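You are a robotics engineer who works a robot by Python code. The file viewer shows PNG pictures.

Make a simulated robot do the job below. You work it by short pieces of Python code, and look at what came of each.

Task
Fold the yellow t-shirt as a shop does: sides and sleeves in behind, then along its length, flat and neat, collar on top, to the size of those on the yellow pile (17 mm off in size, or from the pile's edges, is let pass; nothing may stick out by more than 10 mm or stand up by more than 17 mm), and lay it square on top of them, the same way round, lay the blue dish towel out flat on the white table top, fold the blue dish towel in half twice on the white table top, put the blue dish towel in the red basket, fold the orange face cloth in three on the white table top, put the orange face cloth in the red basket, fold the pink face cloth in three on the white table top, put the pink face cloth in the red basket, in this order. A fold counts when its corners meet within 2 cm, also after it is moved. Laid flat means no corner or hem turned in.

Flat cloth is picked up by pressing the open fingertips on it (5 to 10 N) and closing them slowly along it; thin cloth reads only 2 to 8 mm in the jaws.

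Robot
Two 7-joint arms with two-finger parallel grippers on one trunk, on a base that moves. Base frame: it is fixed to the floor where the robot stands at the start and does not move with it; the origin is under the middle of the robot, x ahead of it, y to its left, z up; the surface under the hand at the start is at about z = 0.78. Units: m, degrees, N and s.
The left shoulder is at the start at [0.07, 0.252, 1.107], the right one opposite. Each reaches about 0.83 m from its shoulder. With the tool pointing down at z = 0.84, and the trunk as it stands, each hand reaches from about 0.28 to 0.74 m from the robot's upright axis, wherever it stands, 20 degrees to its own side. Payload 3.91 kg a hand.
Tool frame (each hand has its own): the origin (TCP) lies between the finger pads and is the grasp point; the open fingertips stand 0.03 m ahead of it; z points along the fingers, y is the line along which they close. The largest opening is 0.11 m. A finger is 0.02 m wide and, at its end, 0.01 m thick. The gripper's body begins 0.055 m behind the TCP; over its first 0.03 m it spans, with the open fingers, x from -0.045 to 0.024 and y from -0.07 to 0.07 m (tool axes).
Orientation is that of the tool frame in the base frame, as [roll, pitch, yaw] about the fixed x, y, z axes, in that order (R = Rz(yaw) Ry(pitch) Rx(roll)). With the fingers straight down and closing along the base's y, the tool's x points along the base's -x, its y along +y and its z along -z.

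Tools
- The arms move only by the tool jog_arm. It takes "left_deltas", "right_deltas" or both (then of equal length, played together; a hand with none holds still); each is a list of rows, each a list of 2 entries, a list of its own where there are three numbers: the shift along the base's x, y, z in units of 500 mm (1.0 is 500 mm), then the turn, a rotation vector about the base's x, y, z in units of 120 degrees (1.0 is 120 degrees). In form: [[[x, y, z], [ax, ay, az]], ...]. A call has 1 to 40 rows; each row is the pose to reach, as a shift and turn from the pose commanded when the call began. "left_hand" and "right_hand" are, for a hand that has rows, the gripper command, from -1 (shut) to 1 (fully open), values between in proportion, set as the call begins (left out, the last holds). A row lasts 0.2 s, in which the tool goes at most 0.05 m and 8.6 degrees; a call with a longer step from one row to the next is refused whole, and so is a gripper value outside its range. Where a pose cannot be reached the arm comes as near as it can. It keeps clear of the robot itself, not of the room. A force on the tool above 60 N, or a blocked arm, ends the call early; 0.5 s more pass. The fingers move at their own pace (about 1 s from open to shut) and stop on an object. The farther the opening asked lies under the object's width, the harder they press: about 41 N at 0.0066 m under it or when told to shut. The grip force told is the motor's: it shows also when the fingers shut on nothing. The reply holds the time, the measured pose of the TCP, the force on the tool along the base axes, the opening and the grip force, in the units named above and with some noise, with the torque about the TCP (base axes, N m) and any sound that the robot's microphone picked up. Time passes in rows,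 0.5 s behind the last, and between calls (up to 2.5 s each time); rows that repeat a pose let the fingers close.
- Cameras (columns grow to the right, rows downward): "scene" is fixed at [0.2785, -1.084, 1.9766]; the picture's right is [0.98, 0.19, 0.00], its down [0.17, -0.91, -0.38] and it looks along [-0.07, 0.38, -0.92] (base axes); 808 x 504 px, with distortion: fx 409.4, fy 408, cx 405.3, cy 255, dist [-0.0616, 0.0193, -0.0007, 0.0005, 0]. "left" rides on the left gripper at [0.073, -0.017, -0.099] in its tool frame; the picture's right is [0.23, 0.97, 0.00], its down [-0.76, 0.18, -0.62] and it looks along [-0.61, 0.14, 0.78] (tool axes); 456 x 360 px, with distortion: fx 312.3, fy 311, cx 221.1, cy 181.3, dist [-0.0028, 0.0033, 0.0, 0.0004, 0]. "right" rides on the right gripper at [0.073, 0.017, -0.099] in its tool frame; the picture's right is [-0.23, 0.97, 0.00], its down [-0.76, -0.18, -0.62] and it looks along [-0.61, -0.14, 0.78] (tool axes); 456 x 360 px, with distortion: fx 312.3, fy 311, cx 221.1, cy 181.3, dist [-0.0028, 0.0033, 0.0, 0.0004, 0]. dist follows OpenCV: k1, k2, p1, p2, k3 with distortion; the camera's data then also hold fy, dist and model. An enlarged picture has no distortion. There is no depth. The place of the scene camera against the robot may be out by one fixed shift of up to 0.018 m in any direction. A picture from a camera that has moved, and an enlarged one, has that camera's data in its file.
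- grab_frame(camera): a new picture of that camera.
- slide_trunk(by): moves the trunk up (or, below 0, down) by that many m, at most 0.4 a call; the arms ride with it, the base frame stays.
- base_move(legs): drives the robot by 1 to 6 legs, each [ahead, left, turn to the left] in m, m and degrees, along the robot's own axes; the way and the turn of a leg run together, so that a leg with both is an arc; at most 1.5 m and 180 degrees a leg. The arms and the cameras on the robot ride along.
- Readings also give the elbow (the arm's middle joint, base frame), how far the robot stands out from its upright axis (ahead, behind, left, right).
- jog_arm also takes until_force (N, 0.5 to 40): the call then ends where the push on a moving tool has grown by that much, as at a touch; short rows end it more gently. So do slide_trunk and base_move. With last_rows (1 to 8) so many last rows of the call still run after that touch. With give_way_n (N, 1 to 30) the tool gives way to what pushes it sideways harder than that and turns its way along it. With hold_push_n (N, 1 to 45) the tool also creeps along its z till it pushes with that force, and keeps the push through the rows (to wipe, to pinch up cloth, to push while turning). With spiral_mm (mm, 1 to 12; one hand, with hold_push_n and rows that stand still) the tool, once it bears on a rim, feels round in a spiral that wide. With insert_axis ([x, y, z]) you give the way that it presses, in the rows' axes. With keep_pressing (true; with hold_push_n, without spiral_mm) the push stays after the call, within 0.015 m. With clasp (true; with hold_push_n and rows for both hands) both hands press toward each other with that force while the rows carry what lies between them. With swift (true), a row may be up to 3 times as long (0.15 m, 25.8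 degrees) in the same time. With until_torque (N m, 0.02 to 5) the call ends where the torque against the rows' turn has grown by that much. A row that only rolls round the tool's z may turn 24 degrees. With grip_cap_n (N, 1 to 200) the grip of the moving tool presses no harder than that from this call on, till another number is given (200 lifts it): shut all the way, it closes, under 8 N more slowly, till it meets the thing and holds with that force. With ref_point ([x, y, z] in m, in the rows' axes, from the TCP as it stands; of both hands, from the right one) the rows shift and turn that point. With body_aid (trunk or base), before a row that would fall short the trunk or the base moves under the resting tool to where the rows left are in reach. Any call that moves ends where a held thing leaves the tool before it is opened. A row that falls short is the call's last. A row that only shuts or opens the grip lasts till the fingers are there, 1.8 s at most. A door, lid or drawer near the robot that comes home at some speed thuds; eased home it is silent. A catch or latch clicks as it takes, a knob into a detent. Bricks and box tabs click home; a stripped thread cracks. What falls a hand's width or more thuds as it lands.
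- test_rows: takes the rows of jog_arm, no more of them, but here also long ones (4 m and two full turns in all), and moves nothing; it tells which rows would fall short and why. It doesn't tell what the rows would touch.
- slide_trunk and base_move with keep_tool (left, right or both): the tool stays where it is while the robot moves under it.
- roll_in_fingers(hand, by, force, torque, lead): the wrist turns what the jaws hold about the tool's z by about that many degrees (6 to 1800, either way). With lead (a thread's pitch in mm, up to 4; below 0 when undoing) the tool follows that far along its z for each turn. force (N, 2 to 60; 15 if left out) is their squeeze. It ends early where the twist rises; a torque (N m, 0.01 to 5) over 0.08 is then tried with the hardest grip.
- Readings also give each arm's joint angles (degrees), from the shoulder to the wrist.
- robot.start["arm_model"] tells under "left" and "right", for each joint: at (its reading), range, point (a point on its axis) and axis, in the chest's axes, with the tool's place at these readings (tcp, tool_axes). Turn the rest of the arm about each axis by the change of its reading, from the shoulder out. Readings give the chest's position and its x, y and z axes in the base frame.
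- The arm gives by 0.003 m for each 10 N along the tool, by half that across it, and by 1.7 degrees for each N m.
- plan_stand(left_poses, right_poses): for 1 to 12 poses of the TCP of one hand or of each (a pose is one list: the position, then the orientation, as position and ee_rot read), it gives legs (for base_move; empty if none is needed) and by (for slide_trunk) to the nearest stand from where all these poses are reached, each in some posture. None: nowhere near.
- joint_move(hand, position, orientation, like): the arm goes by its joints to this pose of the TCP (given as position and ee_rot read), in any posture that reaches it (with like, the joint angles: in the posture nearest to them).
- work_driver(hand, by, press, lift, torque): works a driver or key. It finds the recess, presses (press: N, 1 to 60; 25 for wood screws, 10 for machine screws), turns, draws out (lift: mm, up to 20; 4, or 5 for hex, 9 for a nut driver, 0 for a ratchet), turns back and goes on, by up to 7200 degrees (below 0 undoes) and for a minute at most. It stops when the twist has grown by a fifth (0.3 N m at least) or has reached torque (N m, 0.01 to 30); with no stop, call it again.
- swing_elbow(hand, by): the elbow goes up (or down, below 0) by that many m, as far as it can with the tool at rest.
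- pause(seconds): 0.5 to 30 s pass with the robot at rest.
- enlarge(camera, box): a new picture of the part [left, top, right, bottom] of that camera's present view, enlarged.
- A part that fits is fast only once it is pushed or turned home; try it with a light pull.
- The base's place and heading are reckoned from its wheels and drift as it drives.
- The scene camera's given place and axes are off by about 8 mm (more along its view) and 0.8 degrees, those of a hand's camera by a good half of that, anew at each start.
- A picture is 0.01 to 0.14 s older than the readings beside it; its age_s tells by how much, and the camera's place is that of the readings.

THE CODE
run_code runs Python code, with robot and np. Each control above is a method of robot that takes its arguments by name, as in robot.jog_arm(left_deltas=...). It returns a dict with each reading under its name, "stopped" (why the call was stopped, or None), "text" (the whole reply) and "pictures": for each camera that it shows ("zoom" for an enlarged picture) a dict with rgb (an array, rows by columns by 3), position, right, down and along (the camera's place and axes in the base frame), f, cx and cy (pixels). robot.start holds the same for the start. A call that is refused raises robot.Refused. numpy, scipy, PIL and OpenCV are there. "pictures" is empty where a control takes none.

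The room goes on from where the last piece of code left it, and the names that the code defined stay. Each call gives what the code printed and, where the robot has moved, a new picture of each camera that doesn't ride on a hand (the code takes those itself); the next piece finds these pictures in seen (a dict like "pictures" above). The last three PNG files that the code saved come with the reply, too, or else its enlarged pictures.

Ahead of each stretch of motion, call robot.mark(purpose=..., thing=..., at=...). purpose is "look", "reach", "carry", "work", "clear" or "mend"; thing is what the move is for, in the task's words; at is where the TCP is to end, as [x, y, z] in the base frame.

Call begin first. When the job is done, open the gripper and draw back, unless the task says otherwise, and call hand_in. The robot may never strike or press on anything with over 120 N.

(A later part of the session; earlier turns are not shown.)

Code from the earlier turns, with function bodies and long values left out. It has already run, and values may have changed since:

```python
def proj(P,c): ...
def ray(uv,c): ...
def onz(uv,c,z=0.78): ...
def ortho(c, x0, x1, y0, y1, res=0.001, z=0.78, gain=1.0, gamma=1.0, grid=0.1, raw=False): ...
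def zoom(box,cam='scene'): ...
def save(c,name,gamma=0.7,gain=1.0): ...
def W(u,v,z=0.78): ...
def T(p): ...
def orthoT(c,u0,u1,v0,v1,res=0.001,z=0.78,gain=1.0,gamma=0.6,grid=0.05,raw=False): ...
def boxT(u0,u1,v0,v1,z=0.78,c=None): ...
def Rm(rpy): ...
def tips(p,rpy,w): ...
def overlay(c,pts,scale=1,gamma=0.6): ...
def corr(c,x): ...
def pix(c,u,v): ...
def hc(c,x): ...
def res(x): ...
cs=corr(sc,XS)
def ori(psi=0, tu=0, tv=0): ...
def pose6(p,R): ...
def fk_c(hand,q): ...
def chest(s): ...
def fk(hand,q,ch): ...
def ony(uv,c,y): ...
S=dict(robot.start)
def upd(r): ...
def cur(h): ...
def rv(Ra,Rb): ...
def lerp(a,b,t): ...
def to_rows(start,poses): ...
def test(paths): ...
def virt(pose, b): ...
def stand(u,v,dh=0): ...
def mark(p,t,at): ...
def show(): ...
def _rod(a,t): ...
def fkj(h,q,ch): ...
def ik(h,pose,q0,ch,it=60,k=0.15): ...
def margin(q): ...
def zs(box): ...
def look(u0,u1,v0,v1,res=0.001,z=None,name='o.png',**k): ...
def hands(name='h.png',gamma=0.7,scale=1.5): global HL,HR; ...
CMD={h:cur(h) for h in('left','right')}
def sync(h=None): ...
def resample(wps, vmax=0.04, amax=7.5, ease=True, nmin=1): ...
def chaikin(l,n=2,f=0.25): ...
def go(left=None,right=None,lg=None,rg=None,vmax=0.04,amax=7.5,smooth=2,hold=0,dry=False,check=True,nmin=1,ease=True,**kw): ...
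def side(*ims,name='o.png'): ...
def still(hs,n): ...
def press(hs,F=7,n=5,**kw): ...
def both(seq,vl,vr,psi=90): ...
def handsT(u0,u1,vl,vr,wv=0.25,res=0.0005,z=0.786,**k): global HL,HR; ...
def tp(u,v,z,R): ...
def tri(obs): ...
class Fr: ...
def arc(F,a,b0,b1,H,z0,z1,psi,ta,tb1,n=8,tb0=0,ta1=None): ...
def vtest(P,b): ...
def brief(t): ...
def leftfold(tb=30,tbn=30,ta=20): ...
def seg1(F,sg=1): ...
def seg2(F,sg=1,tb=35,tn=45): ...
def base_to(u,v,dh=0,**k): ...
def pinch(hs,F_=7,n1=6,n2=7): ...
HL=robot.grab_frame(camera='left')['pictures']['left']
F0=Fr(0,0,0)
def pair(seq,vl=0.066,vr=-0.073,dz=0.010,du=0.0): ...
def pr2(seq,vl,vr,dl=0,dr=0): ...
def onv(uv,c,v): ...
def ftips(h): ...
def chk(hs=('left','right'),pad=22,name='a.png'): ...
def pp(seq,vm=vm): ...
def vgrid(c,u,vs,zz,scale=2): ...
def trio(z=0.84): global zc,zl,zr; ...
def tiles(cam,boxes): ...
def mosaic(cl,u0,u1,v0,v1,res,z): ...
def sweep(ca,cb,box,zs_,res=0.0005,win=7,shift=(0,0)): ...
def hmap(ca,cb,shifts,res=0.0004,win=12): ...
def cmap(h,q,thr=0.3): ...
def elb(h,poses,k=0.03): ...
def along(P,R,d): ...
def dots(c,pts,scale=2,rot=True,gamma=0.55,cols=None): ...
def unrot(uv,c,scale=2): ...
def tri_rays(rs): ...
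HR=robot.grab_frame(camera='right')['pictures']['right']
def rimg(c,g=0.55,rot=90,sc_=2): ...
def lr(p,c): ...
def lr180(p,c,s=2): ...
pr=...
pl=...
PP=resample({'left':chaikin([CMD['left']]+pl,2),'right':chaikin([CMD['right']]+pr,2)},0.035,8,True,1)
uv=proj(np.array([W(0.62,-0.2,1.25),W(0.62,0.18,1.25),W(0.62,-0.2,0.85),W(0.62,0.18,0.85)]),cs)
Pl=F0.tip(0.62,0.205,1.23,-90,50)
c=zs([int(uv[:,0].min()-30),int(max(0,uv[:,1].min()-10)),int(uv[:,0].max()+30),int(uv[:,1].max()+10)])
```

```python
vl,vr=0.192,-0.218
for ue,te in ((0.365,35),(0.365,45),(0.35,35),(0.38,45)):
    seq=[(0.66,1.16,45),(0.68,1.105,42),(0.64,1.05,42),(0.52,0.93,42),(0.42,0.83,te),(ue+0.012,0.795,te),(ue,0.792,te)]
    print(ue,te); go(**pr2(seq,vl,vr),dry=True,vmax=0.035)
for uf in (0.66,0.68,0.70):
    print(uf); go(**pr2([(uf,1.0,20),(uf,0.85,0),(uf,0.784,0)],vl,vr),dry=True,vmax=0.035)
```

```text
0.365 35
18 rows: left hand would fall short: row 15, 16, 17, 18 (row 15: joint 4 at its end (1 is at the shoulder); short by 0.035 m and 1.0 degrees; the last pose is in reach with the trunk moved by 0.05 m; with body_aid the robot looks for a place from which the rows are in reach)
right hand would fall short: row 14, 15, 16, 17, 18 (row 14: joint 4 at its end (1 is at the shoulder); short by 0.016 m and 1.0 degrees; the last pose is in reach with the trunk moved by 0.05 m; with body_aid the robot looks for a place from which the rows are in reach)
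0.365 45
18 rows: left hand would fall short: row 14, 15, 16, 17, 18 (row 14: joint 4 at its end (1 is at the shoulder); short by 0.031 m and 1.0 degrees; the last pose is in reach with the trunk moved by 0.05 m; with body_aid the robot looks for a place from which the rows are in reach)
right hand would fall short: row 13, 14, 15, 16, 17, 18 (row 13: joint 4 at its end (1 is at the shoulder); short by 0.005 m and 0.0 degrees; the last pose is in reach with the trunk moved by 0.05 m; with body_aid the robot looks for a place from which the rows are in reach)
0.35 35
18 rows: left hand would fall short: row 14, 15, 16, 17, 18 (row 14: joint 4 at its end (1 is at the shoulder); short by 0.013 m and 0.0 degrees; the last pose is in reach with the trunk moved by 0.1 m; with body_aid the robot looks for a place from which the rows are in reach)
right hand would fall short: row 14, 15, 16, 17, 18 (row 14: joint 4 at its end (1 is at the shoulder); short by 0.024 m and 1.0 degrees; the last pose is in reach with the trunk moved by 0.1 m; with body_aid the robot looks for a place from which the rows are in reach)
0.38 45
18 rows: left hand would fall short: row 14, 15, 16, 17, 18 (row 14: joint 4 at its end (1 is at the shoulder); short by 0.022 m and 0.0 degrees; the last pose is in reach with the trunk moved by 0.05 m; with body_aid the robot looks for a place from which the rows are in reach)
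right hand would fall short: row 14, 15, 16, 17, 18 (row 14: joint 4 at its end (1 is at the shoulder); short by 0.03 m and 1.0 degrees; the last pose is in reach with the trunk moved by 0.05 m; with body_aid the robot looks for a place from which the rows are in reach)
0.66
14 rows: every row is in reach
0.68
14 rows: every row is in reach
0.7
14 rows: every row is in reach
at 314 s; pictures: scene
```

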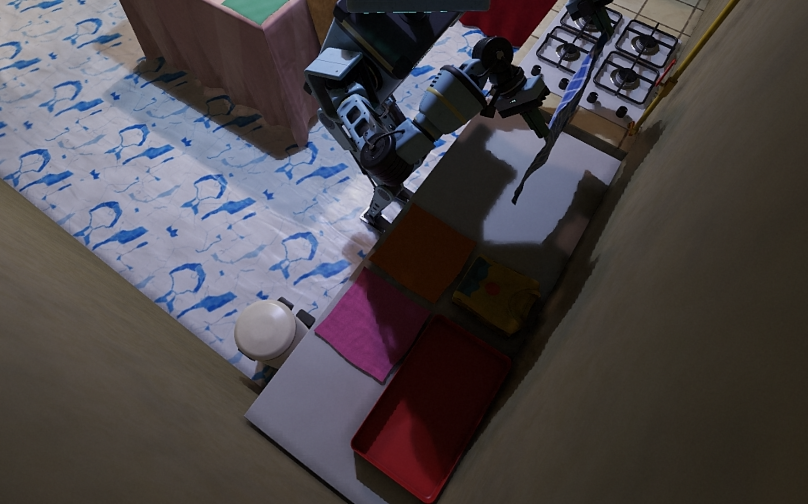

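```python
for ue,te in ((0.39,25),(0.40,30),(0.41,30),(0.41,35),(0.39,20)):
    seq=[(0.68,1.16,45),(0.715,1.105,42),(0.68,1.05,40),(0.56,0.93,35),(0.46,0.83,te),(ue+0.012,0.795,te),(ue,0.792,te)]
    print(ue,te); go(**pr2(seq,vl,vr),dry=True,vmax=0.035)
for uf in (0.71,0.72,0.73):
    print(uf); go(**pr2([(uf,1.0,20),(uf,0.85,0),(uf,0.784,0)],vl,vr),dry=True,vmax=0.035)
```

```text
0.39 25
19 rows: left hand would fall short: row 19 (row 19: joint 4 at its end (1 is at the shoulder); short by 0.008 m and 0.0 degrees; the last pose is in reach with the trunk moved by 0.05 m; with body_aid the robot looks for a place from which the rows are in reach)
right hand would fall short: row 19 (row 19: joint 4 at its end (1 is at the shoulder); short by 0.014 m and 0.0 degrees; the last pose is in reach with the trunk moved by 0.05 m; with body_aid the robot looks for a place from which the rows are in reach)
0.4 30
18 rows: left hand would fall short: row 18 (row 18: joint 4 at its end (1 is at the shoulder); short by 0.009 m and 0.0 degrees; the last pose is in reach with the trunk moved by 0.05 m; with body_aid the robot looks for a place from which the rows are in reach)
right hand would fall short: row 18 (row 18: joint 4 at its end (1 is at the shoulder); short by 0.017 m and 0.0 degrees; the last pose is in reach with the trunk moved by 0.05 m; with body_aid the robot looks for a place from which the rows are in reach)
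0.41 30
18 rows: right hand would fall short: row 18 (row 18: joint 4 at its end (1 is at the shoulder); short by 0.004 m and 0.0 degrees; the last pose is in reach with the trunk moved by 0.05 m; with body_aid the robot looks for a place from which the rows are in reach)
0.41 35
18 rows: left hand would fall short: row 18 (row 18: joint 4 at its end (1 is at the shoulder); short by 0.009 m and 0.0 degrees; the last pose is in reach with the trunk moved by 0.05 m; with body_aid the robot looks for a place from which the rows are in reach)
right hand would fall short: row 18 (row 18: joint 4 at its end (1 is at the shoulder); short by 0.017 m and 0.0 degrees; the last pose is in reach with the trunk moved by 0.05 m; with body_aid the robot looks for a place from which the rows are in reach)
0.39 20
19 rows: every row is in reach
0.71
15 rows: every row is in reach
0.72
15 rows: left hand would fall short: row 14, 15 (row 14: the arm is stretched; short by 0.004 m and 0.0 degrees; the last pose is in reach with the trunk moved by -0.05 m; with body_aid the robot looks for a place from which the rows are in reach)
0.73
15 rows: left hand would fall short: row 13, 14, 15 (row 13: the arm is stretched; short by 0.014 m and 1.0 degrees; the last pose is in reach with the trunk moved by -0.05 m; with body_aid the robot looks for a place from which the rows are in reach)
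right hand would fall short: row 13, 14, 15 (row 13: the arm is stretched; short by 0.003 m and 0.0 degrees; the last pose is in reach with the trunk moved by -0.05 m; with body_aid the robot looks for a place from which the rows are in reach)
at 314 s; pictures: scene
```

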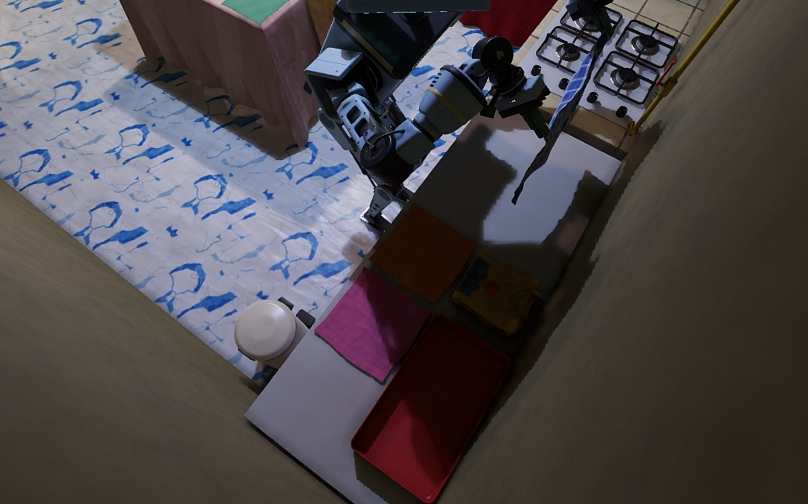

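```python
vl,vr=0.192,-0.220
seq=[(0.74,1.19,46),(0.775,1.135,42),(0.72,1.075,40),(0.565,0.925,35),(0.46,0.825,30),(0.425,0.797,28),(0.413,0.792,28)]
P=pr2(seq,vl,vr)
mark('carry','blue dish towel',P['right'][-1][0])
go(**P,vmax=0.028,hold=1)
show()
c=look(0.30,0.86,-0.32,0.30,0.0008)
hands()
```

```text
left T [0.3996 0.1927 0.8182] dir [ 0.47  0.   -0.88] y [0.88 0.   0.47] F [0.2, -0.1, 0.1] w 0.002 g 25.2 q [104.7, 53.0, -107.1, 142.3, 34.0, -82.9, 7.2]
right T [ 0.3984 -0.2184  0.8191] dir [ 0.47  0.   -0.88] y [-0.88 -0.   -0.47] F [-0.5, -0.7, 0.8] w 0.002 g 22.9 q [89.4, 57.4, -90.7, 143.3, 32.3, -86.2, -1.7]
t 319.8 base [0.0149, -0.0162, -22.8] chest [0.0599, -0.0345, 1.1245] stop None
at 320 s; pictures: scene, o.png, h.png
```

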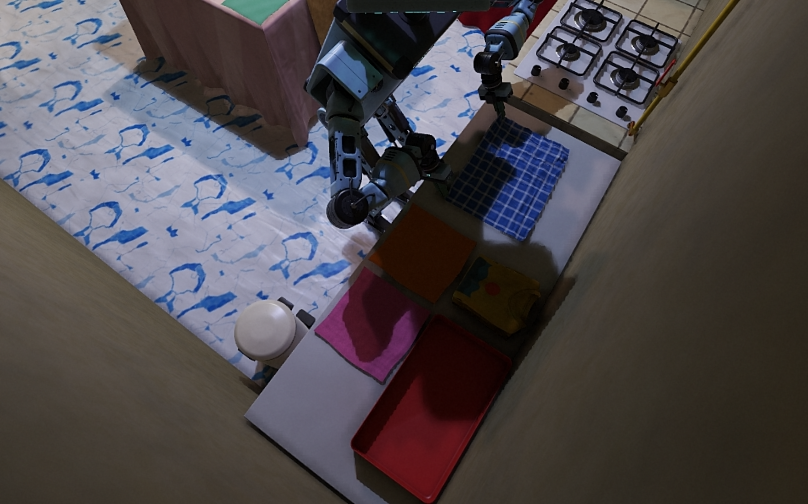

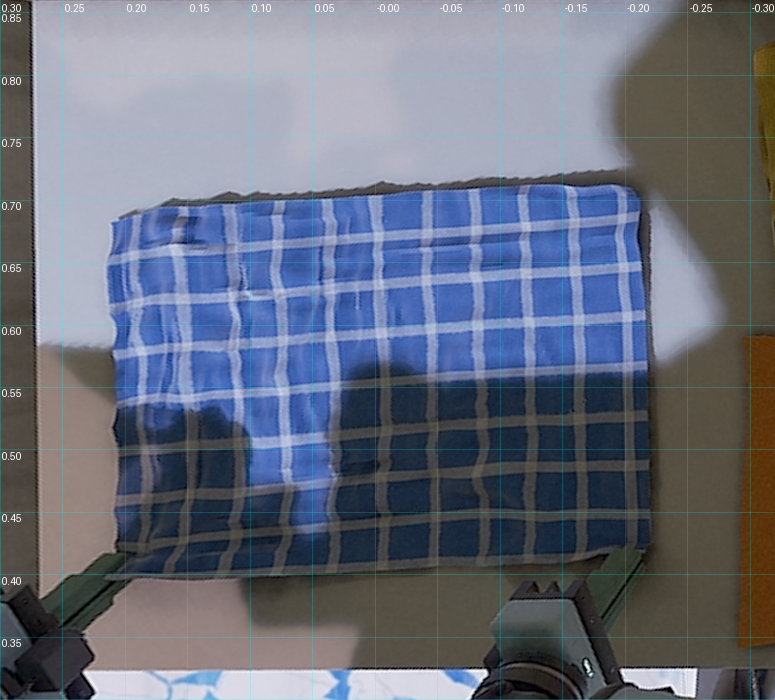

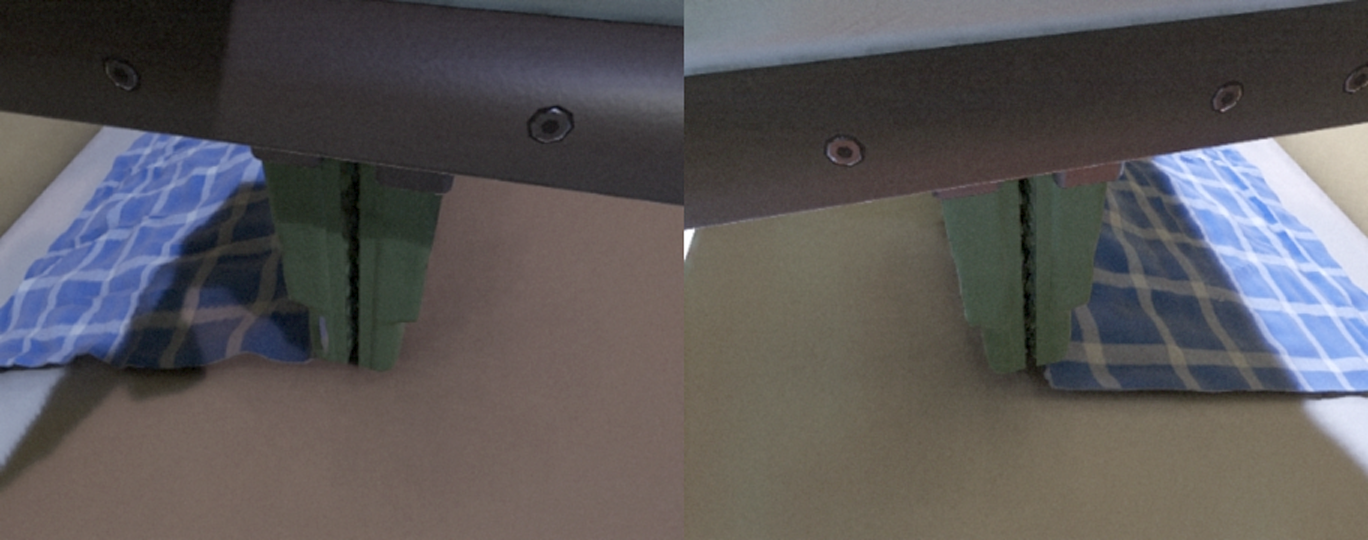

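```python
P=pr2([(0.410,0.797,26)],vl,vr)
mark('clear','blue dish towel',F0.tip(0.42,vr-0.01,0.88,90,15)[0])
go(**P,lg=0.03,rg=0.03,nmin=2,hold=2)
go(**pr2([(0.395,0.815,18),(0.40,0.85,12),(0.45,0.89,5)],vl+0.005,vr-0.005),vmax=0.03)
show()
c=look(0.34,0.78,-0.28,0.28,0.0006)
hands()
```

```text
left T [0.4475 0.1976 0.9187] dir [ 0.09 -0.   -1.  ] y [ 1.   -0.    0.09] F [0.1, -0.1, 0.1] w 0.03 g 0.0 q [120.7, 51.0, -93.7, 125.1, 85.1, -86.1, -16.0]
right T [ 0.4471 -0.2239  0.9206] dir [ 0.09  0.01 -1.  ] y [-1.   -0.   -0.09] F [-0.7, 0.0, 0.2] w 0.0296 g 0.0 q [107.0, 52.8, -77.4, 126.0, 81.4, -94.9, -18.1]
t 323.1 base [0.0148, -0.0162, -22.8] chest [0.0599, -0.0344, 1.1241] stop None
at 323 s; pictures: scene, o.png, h.png
```

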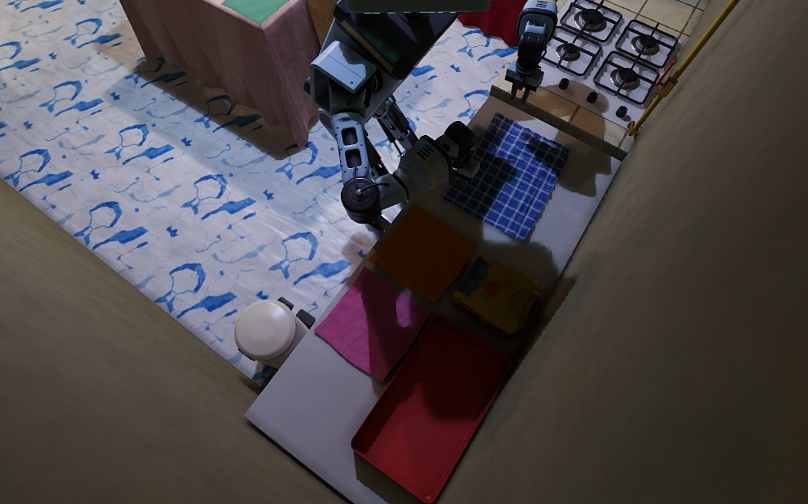

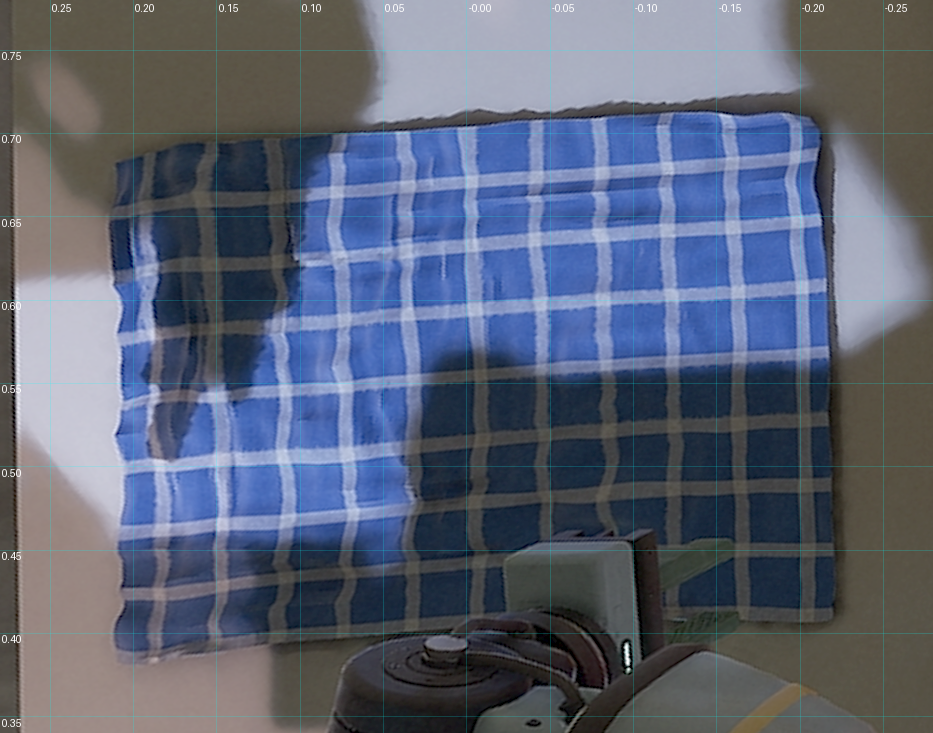

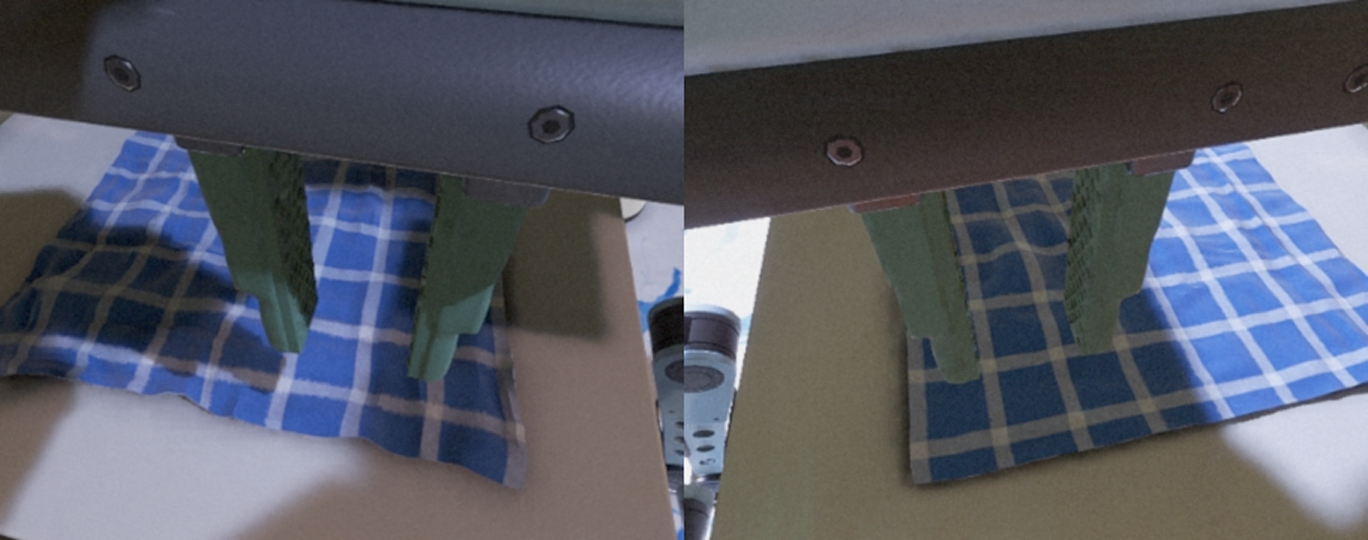

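```python
def fcal(h,c,pts,scale):
    p,R=cur(h); tip=p+0.03*R[:,2]; out=[]
    for a in pts:
        o_,d=lr180(a,c,scale); o2=R.T@(o_-tip); d2=R.T@d; out.append((o2+d2*(0-o2[2])/d2[2]).round(4))
    return out
print(fcal('left',HL,[(298,352),(408,376)],1.5)); print(fcal('right',HR,[(978-684,378),(1078-684,356)],1.5))
Ft=Fr(0,0,3.0)
RL=Ft.R(-90,0); RR=Ft.R(90,0)
gl=(0.672,0.190); gr=(0.695,-0.200)
mark('reach','blue dish towel',tp(*gr,0.785,RR)[0])
go(left=[tp(0.60,0.192,0.88,RL),tp(*gl,0.825,RL)],right=[tp(0.62,-0.21,0.88,RR),tp(*gr,0.825,RR)],lg=0.032,rg=0.032,vmax=0.04,hold=1)
show()
handsT(0.62,0.76,0.19,-0.19,wv=0.14,res=0.0003,z=0.786,grid=0.01)
hands()
```

```text
[array([0.0095, 0.0141, 0.    ]), array([ 0.0097, -0.0201,  0.    ])]
[array([0.0096, 0.02  , 0.    ]), array([ 0.0093, -0.0109,  0.    ])]
left T [0.6723 0.1908 0.8544] dir [-0.    0.01 -1.  ] y [ 1.    0.05 -0.  ] F [0.2, 0.3, 0.2] w 0.0328 g 0.1 q [114.0, 21.3, -94.5, 55.8, 89.6, -82.5, -52.4]
right T [ 0.6949 -0.1996  0.8552] dir [ 0.    0.01 -1.  ] y [-1.   -0.05 -0.01] F [-0.4, -0.4, 0.0] w 0.0328 g 0.1 q [108.6, 16.2, -80.3, 45.6, 78.4, -87.7, -63.9]
t 325.5 base [0.0149, -0.0162, -22.8] chest [0.06, -0.0345, 1.1237] stop None
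at 326 s; pictures: scene, ho.png, h.png
```

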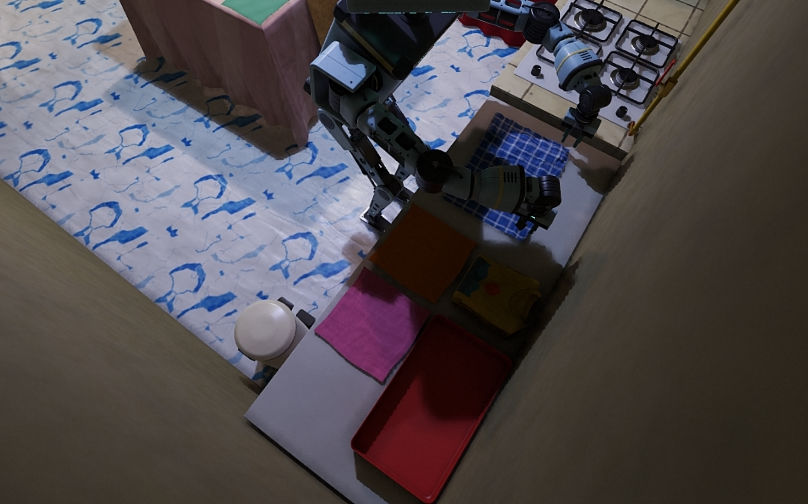

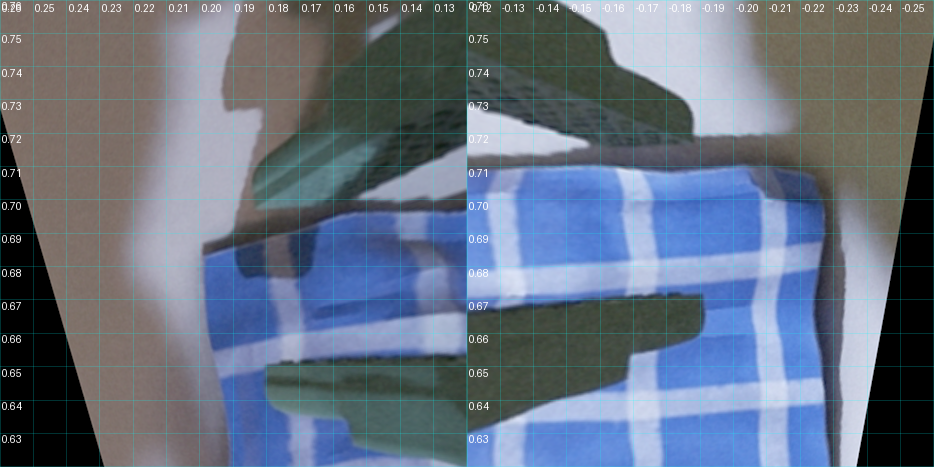

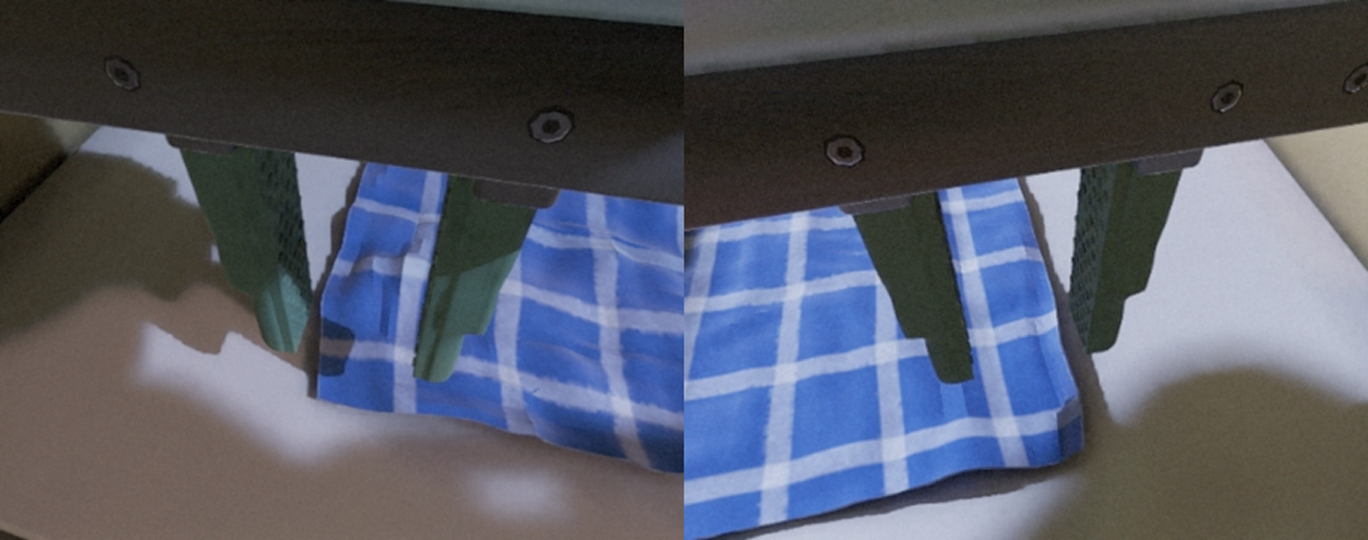

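```python
def hc(h):
    c=dict(robot.grab_frame(camera=h)['pictures'][h]); R=cur(h)[1]
    c['position']=np.asarray(c['position'])+(0.003 if h=='left' else -0.0046)*R[:,1]; return c
def handsC(cl,cr,w=0.14,res=0.0003,z=0.787,grid=0.01,name='ho.png',**k):
    global HL,HR
    HL,HR=hc('left'),hc('right')
    side(*[orthoT(c,q[0]-w/2,q[0]+w/2,q[1]-w/2,q[1]+w/2,res=res,z=z,grid=grid,**k) for c,q in((HL,cl),(HR,cr))],name=name)
gl=(0.6815,0.183); gr=(0.700,-0.210)
go(left=[tp(*gl,0.80,RL),tp(*gl,0.787,RL)],right=[tp(*gr,0.80,RR),tp(*gr,0.787,RR)],vmax=0.02)
pinch(['left','right'],7,5,7)
show(); hands()
```

```text
tips at {'left': 0.7842, 'right': 0.7851} {'left': [1.0, -0.1, 7.5], 'right': [-1.6, -0.8, 7.1]} widths {'left': 0.0, 'right': 0.0023}
left T [0.6815 0.183  0.8143] dir [-0.  0. -1.] y [1.   0.05 0.  ] F [-0.5, -0.2, 6.8] w 0.0 g 19.3 q [109.7, 16.6, -93.9, 47.1, 87.9, -79.6, -56.4]
right T [ 0.6996 -0.2084  0.8151] dir [ 0.  0. -1.] y [-1.   -0.05 -0.  ] F [-1.3, -0.3, 8.3] w 0.0023 g 10.1 q [105.4, 13.3, -79.8, 37.7, 76.7, -83.8, -68.9]
t 331.9 base [0.0148, -0.0162, -22.8] chest [0.0586, -0.0342, 1.1239] stop None
at 332 s; pictures: scene, h.png
```

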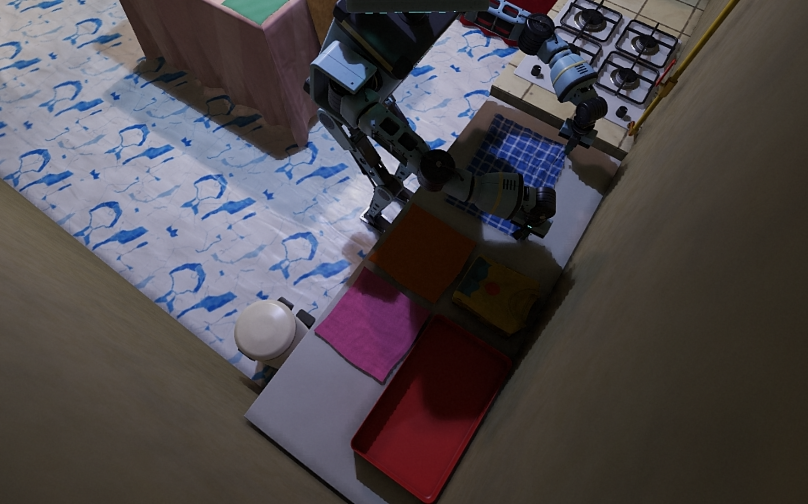

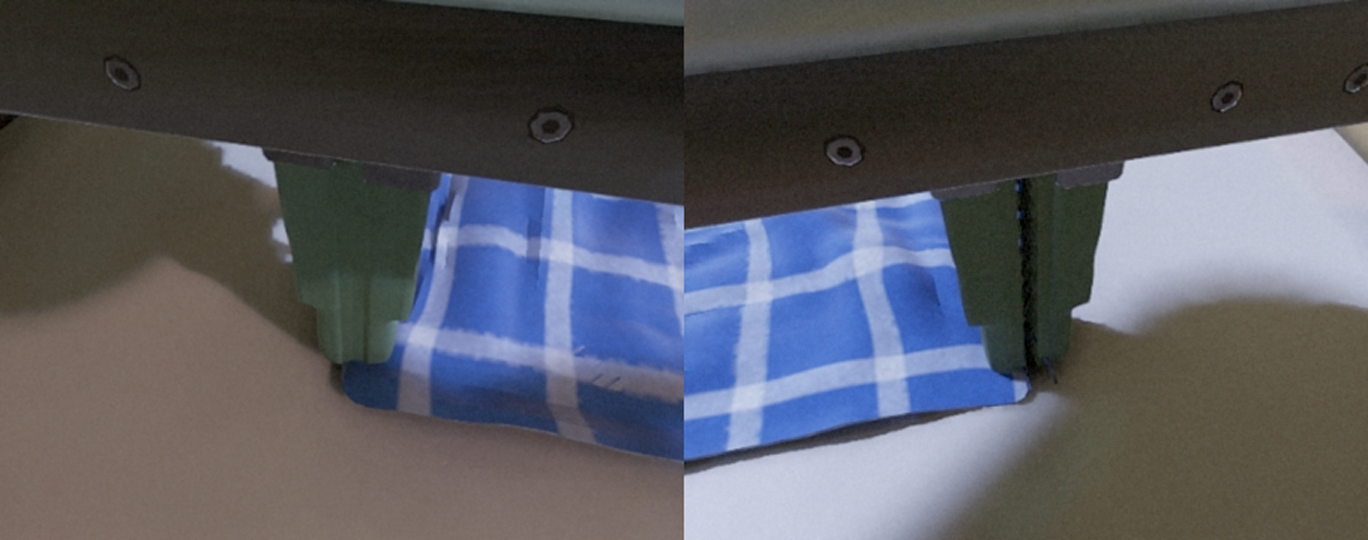

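```python
mark('mend','blue dish towel',tp(0.672,0.183,0.785,RL)[0])
go(left=[tp(0.6815,0.183,0.80,RL),tp(0.675,0.183,0.812,RL)],vmax=0.015)
go(left=[tp(0.672,0.183,0.812,RL)],lg=0.034,hold=2)
handsC((0.67,0.18),(0.69,-0.2)); hands()
```

```text
STOPPED stopped in row 3 (left hand): the held thing left the tool; the commanded pose is now the measured one
at 334 s; pictures: scene, ho.png, h.png
```

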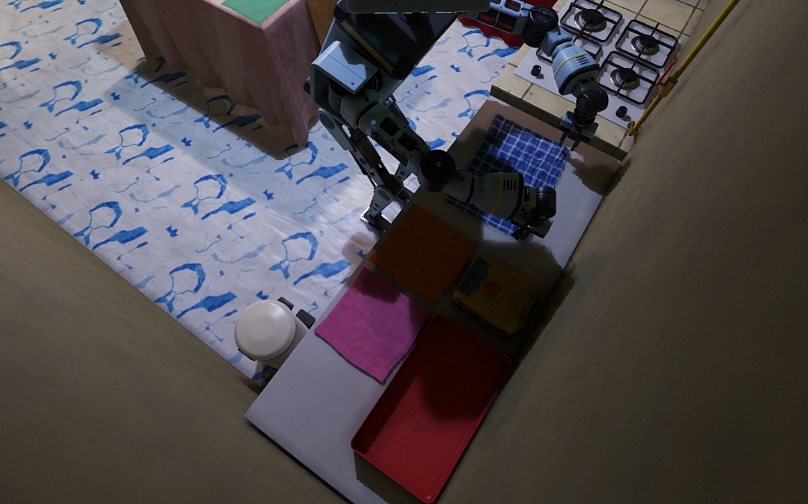

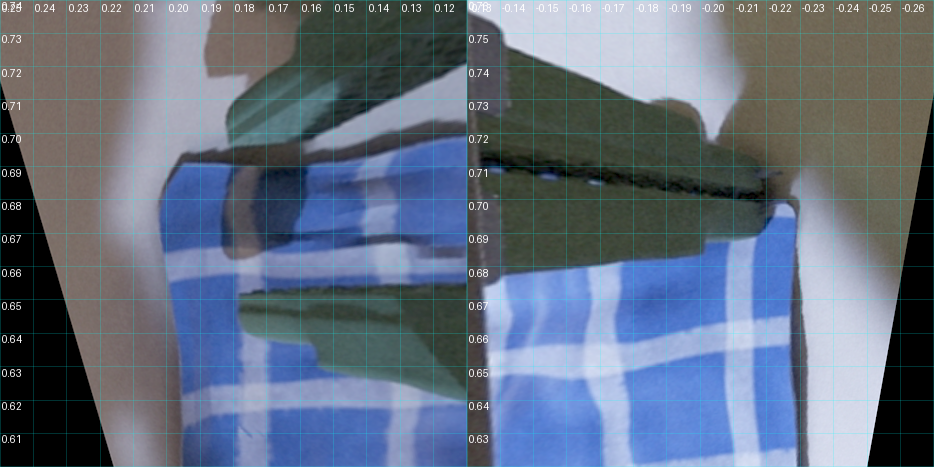

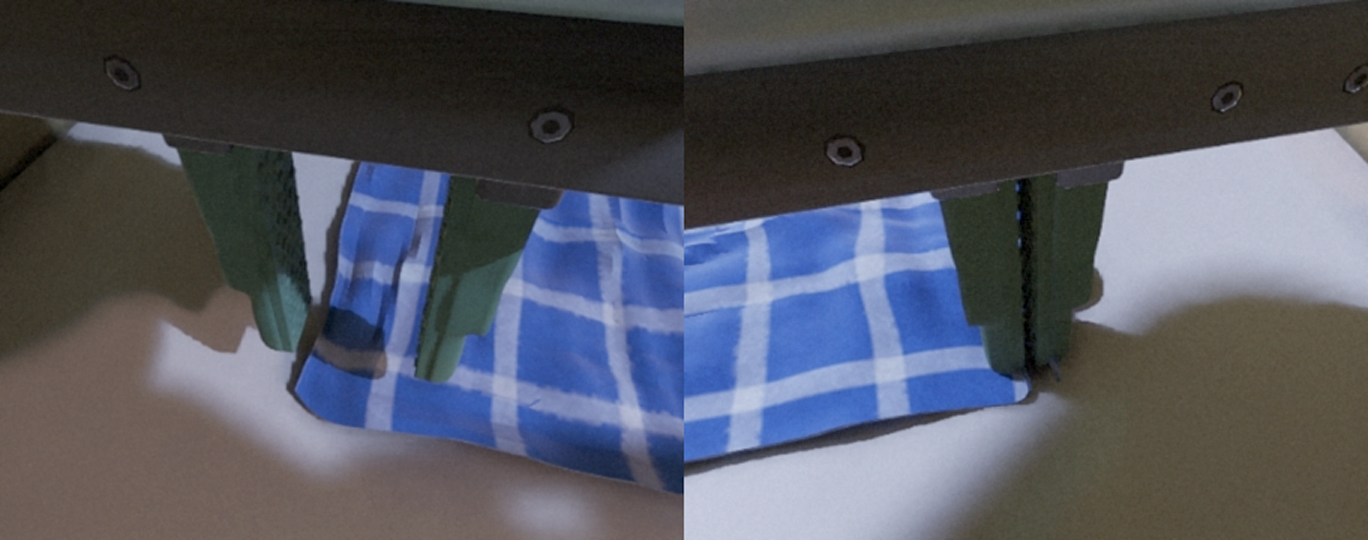

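```python
gl=(0.667,0.183)
mark('reach','blue dish towel',tp(*gl,0.785,RL)[0])
go(left=[tp(*gl,0.80,RL),tp(*gl,0.787,RL)],vmax=0.02)
pinch(['left'],8,5,7)
show(); hands()
```

```text
tips at {'left': 0.7844} {'left': [-0.7, 1.4, 8.2]} widths {'left': 0.0027}
left T [0.6668 0.1819 0.8143] dir [ 0.  0. -1.] y [1.   0.06 0.  ] F [-1.6, 1.4, 9.6] w 0.0027 g 9.5 q [109.2, 20.1, -92.8, 55.0, 85.9, -80.0, -51.6]
right T [ 0.6996 -0.2083  0.8158] dir [ 0.  0. -1.] y [-1.   -0.05 -0.  ] F [-0.5, -0.3, 0.9] w 0.0023 g 9.7 q [105.4, 13.5, -79.8, 38.1, 76.7, -84.1, -68.6]
t 340.2 base [0.0149, -0.0162, -22.8] chest [0.0591, -0.0343, 1.1238] stop None
at 340 s; pictures: scene, h.png
```

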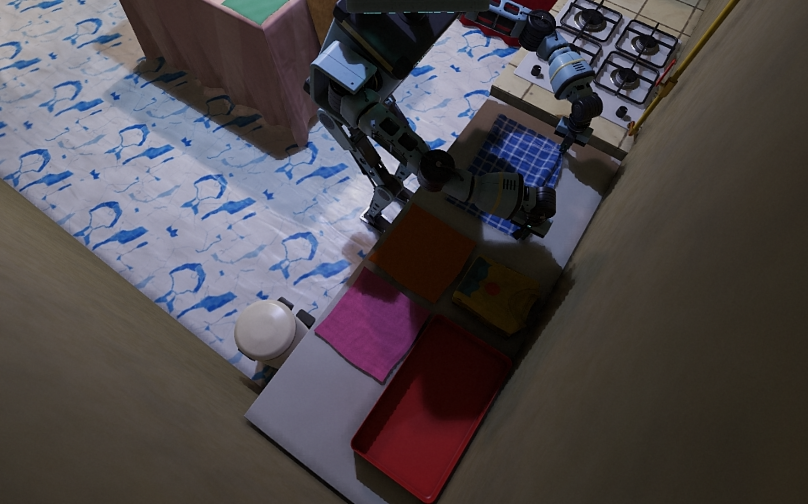

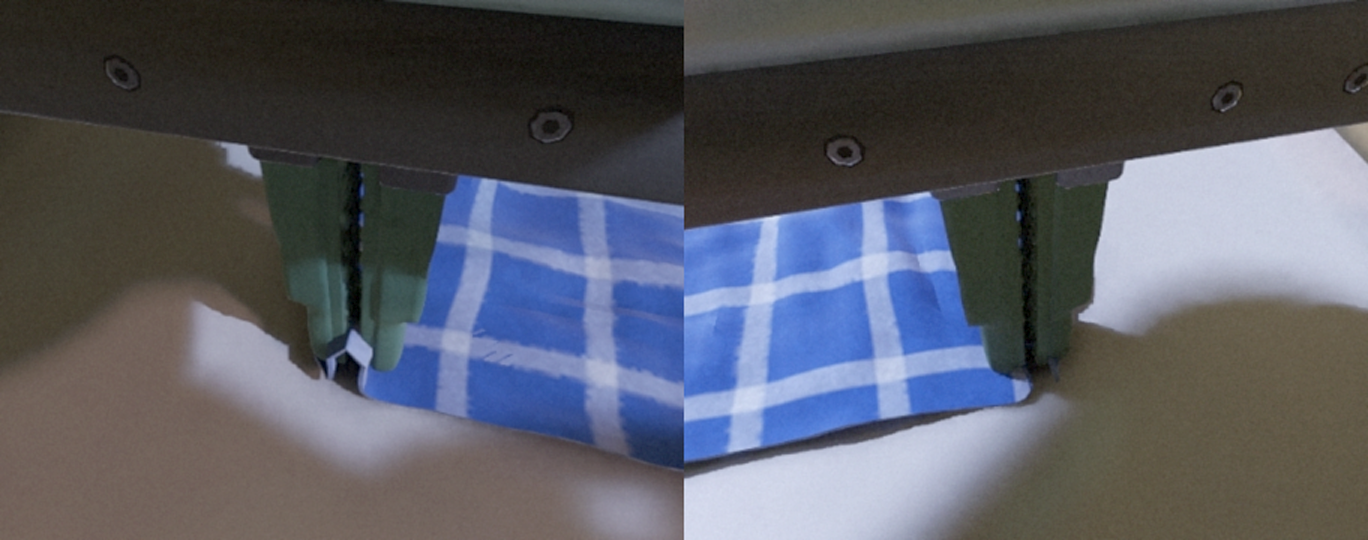

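```python
c=look(0.34,0.78,-0.28,0.28,0.0006,name='a.png')
def pair(seq,F,dl,dr,vl,vr): return dict(left=[tp(u+dl,vl,z,F.R(-90,t)) for u,z,t in seq],right=[tp(u+dr,vr,z,F.R(90,t)) for u,z,t in seq])
seq=[(0.663,0.805,2),(0.625,0.855,10),(0.545,0.878,20),(0.475,0.848,28),(0.44,0.815,30)]
P=dict(left=[tp(u,0.183+0.004*k/4,z,Ft.R(-90,t)) for k,(u,z,t) in enumerate(seq)],right=[tp(u+0.033-0.015*k/4,-0.209-0.002*k/4,z,Ft.R(90,t)) for k,(u,z,t) in enumerate(seq)])
mark('work','blue dish towel',tp(0.432,-0.211,0.797,Ft.R(90,30))[0])
go(**P,lg=0,rg=0,grip_cap_n=25,vmax=0.025,hold=1)
show()
handsC((0.43,0.18),(0.44,-0.2),w=0.16,res=0.00035); hands()
```

```text
left T [0.4246 0.1871 0.8367] dir [ 0.49  0.03 -0.87] y [0.87 0.04 0.5 ] F [-0.2, -0.7, 0.3] w 0.0027 g 23.4 q [106.4, 51.2, -103.1, 140.1, 37.7, -84.8, 7.6]
right T [ 0.443  -0.2115  0.8406] dir [ 0.5   0.03 -0.87] y [-0.87 -0.04 -0.5 ] F [-0.1, 0.2, 0.0] w 0.002 g 23.5 q [93.3, 55.6, -86.7, 138.1, 37.6, -83.8, -8.3]
t 343.5 base [0.0149, -0.0162, -22.8] chest [0.0602, -0.0346, 1.1227] stop None
at 344 s; pictures: scene, a.png, ho.png, h.png
```

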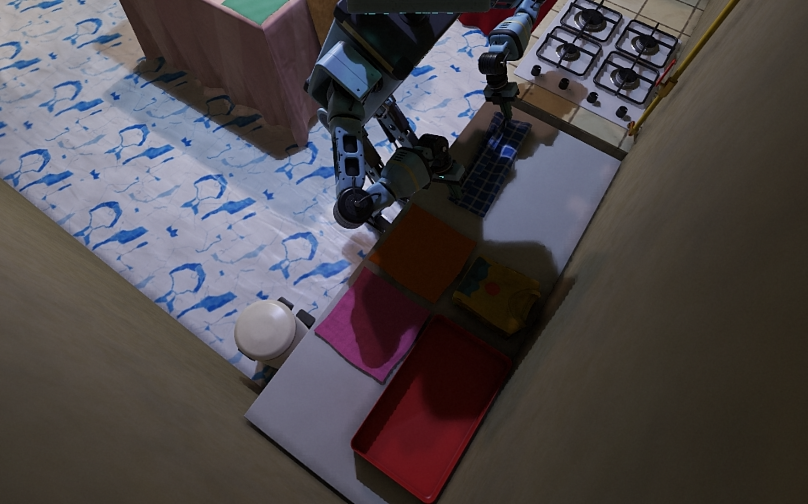

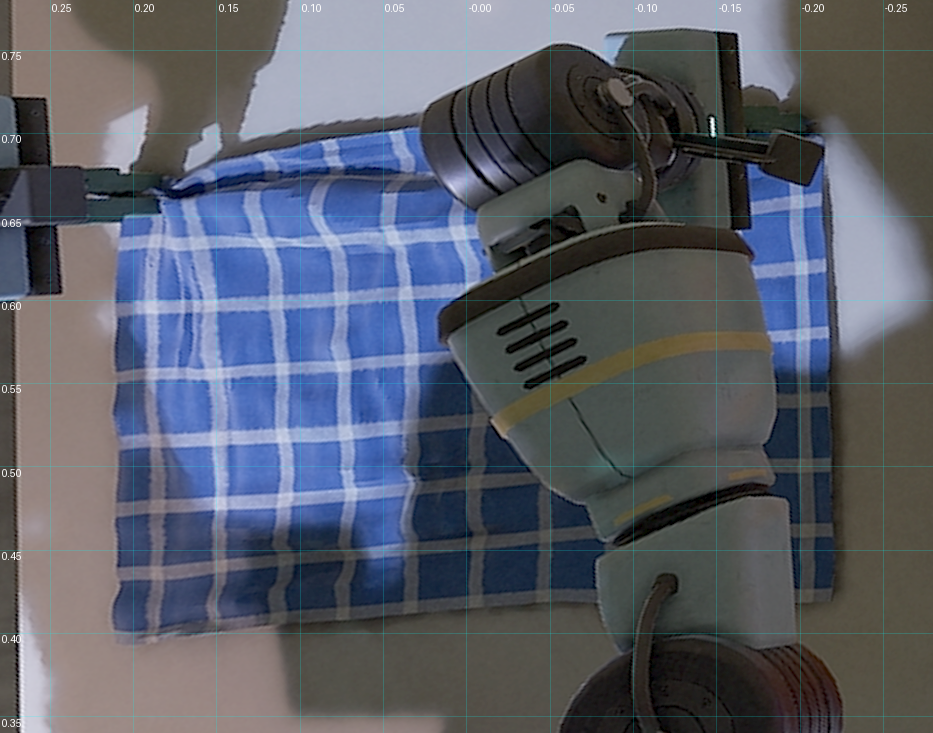

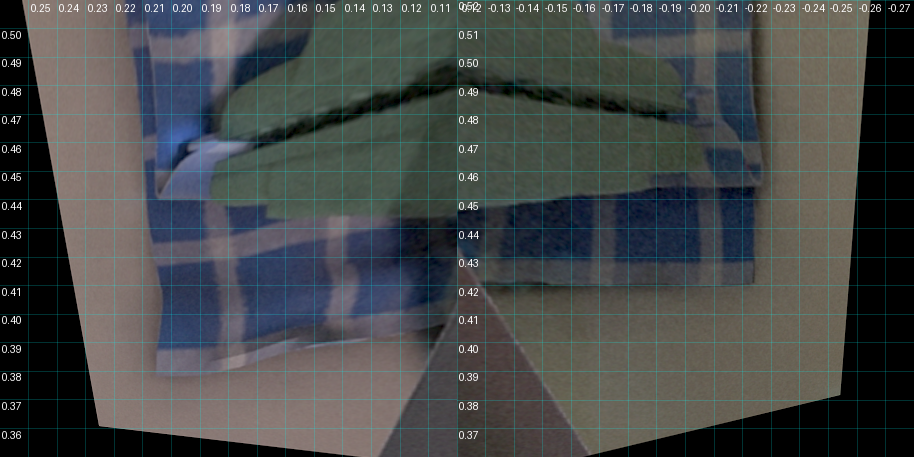

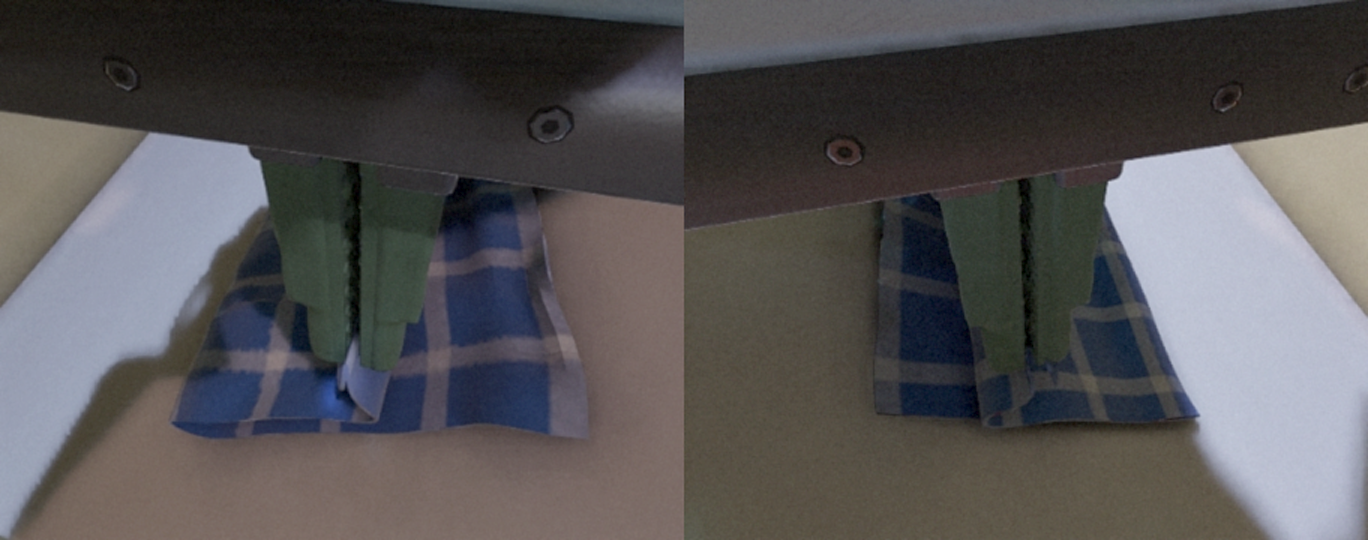

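```python
print({k:S[k] for k in S if 'stand' in k or 'out' in k})
c=look(0.34,0.62,-0.28,0.28,0.0006,name='a.png')
```

```text
{'stands out': [0.45, 0.3, 0.56, 0.57], "left joints allow a turn about the tool's z of": [210.0, -260.0], "right joints allow a turn about the tool's z of": [260.0, -200.0]}
at 344 s; pictures: a.png
```

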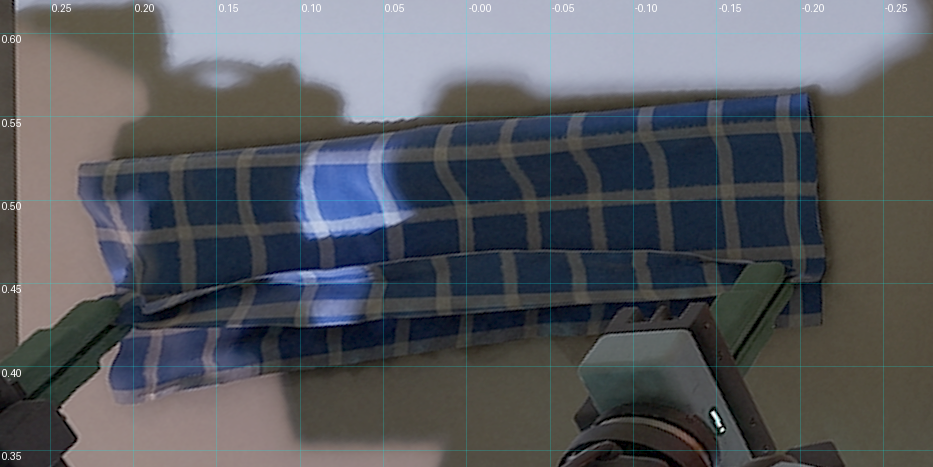

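```python
b1=stand(-0.07,0.10)
P=dict(left=[tp(0.44,0.187,0.815,Ft.R(-90,30)),tp(0.48,0.187,0.86,Ft.R(-90,58)),tp(0.42,0.187,0.805,Ft.R(-90,58)),tp(0.37,0.187,0.83,Ft.R(-90,45))],
       right=[tp(0.458,-0.211,0.815,Ft.R(90,30)),tp(0.51,-0.211,0.86,Ft.R(90,58)),tp(0.46,-0.211,0.805,Ft.R(90,58)),tp(0.41,-0.211,0.83,Ft.R(90,45))])
print(vtest(P,b1))
F2=Fr(0,0,-90+5)
P2=dict(left=P['left']+[tp(0.45,0.2,0.88,Ft.R(-90,10)),tp(0.52,0.19,0.85,Ft.R(-135,0)),tp(0.525,0.19,0.785,F2.R(-90,0))],
        right=P['right']+[tp(0.40,-0.1,0.88,Ft.R(90,10)),tp(0.39,0.05,0.87,Ft.R(45,0)),tp(0.395,0.18,0.785,F2.R(90,0))])
print(vtest(P2,b1))
for bb in ((-0.05,0.12),(-0.07,0.14),(-0.04,0.16)):
    print(bb,vtest(P2,stand(*bb)))
```

```text
every row is in reach
every row is in reach
(-0.05, 0.12) every row is in reach
(-0.07, 0.14) every row is in reach
(-0.04, 0.16) every row is in reach
at 344 s; pictures: scene
```

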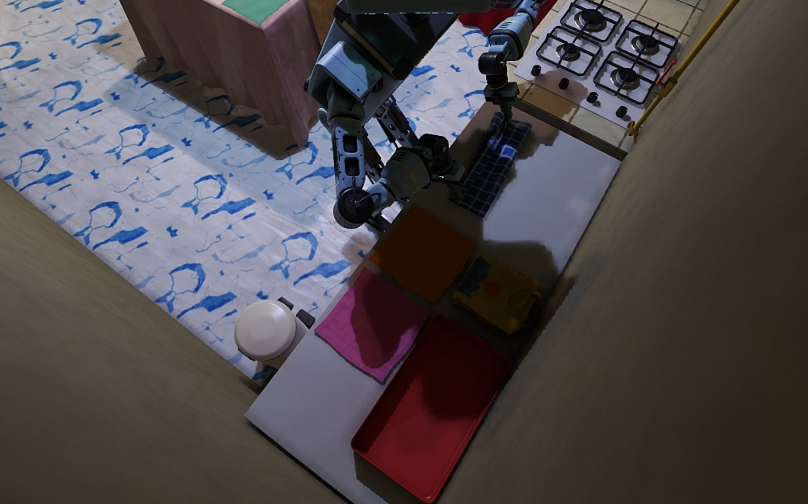

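```python
mark('work','blue dish towel',tp(0.46,-0.211,0.805,Ft.R(90,58))[0])
go(left=[tp(0.475,0.189,0.85,Ft.R(-90,42))],right=[tp(0.51,-0.211,0.85,Ft.R(90,42))],vmax=0.02)
base_to(-0.07,0.10,keep_tool='both')
show()
go(left=[tp(0.465,0.189,0.845,Ft.R(-90,66))],right=[tp(0.505,-0.211,0.845,Ft.R(90,66))],vmax=0.02,amax=6,hold=1)
show()
c=look(0.34,0.62,-0.28,0.28,0.0006,name='a.png'); hands()
```

```text
base at [-0.074  0.1    0.   ] -22.7
left T [0.4545 0.1871 0.8681] dir [ 0.66  0.03 -0.75] y [0.75 0.04 0.67] F [-0.4, -1.3, 0.0] w 0.0027 g 23.5 q [108.8, 28.6, -98.0, 116.6, 34.5, -85.6, 6.4]
right T [ 0.49   -0.2133  0.8722] dir [ 0.67  0.04 -0.74] y [-0.74 -0.04 -0.67] F [0.3, 1.5, 0.0] w 0.002 g 23.0 q [98.2, 65.5, -83.6, 117.0, 40.2, -58.1, -27.8]
t 348.8 base [-0.0295, 0.1209, -22.7] chest [0.0182, 0.0997, 1.1229] stop None
left T [0.4371 0.1878 0.8575] dir [ 0.91  0.05 -0.41] y [0.41 0.02 0.91] F [-0.3, -1.1, 0.0] w 0.0027 g 22.7 q [103.9, 26.0, -109.7, 121.4, 1.1, -96.3, 18.8]
right T [ 0.4779 -0.2122  0.8577] dir [ 0.91  0.05 -0.41] y [-0.41 -0.03 -0.91] F [-0.1, 0.8, -0.1] w 0.002 g 23.4 q [80.7, 68.5, -80.8, 122.2, -6.7, -50.6, -0.7]
t 350.5 base [-0.0295, 0.1209, -22.7] chest [0.0182, 0.0997, 1.1229] stop None
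at 351 s; pictures: scene, a.png, h.png
```

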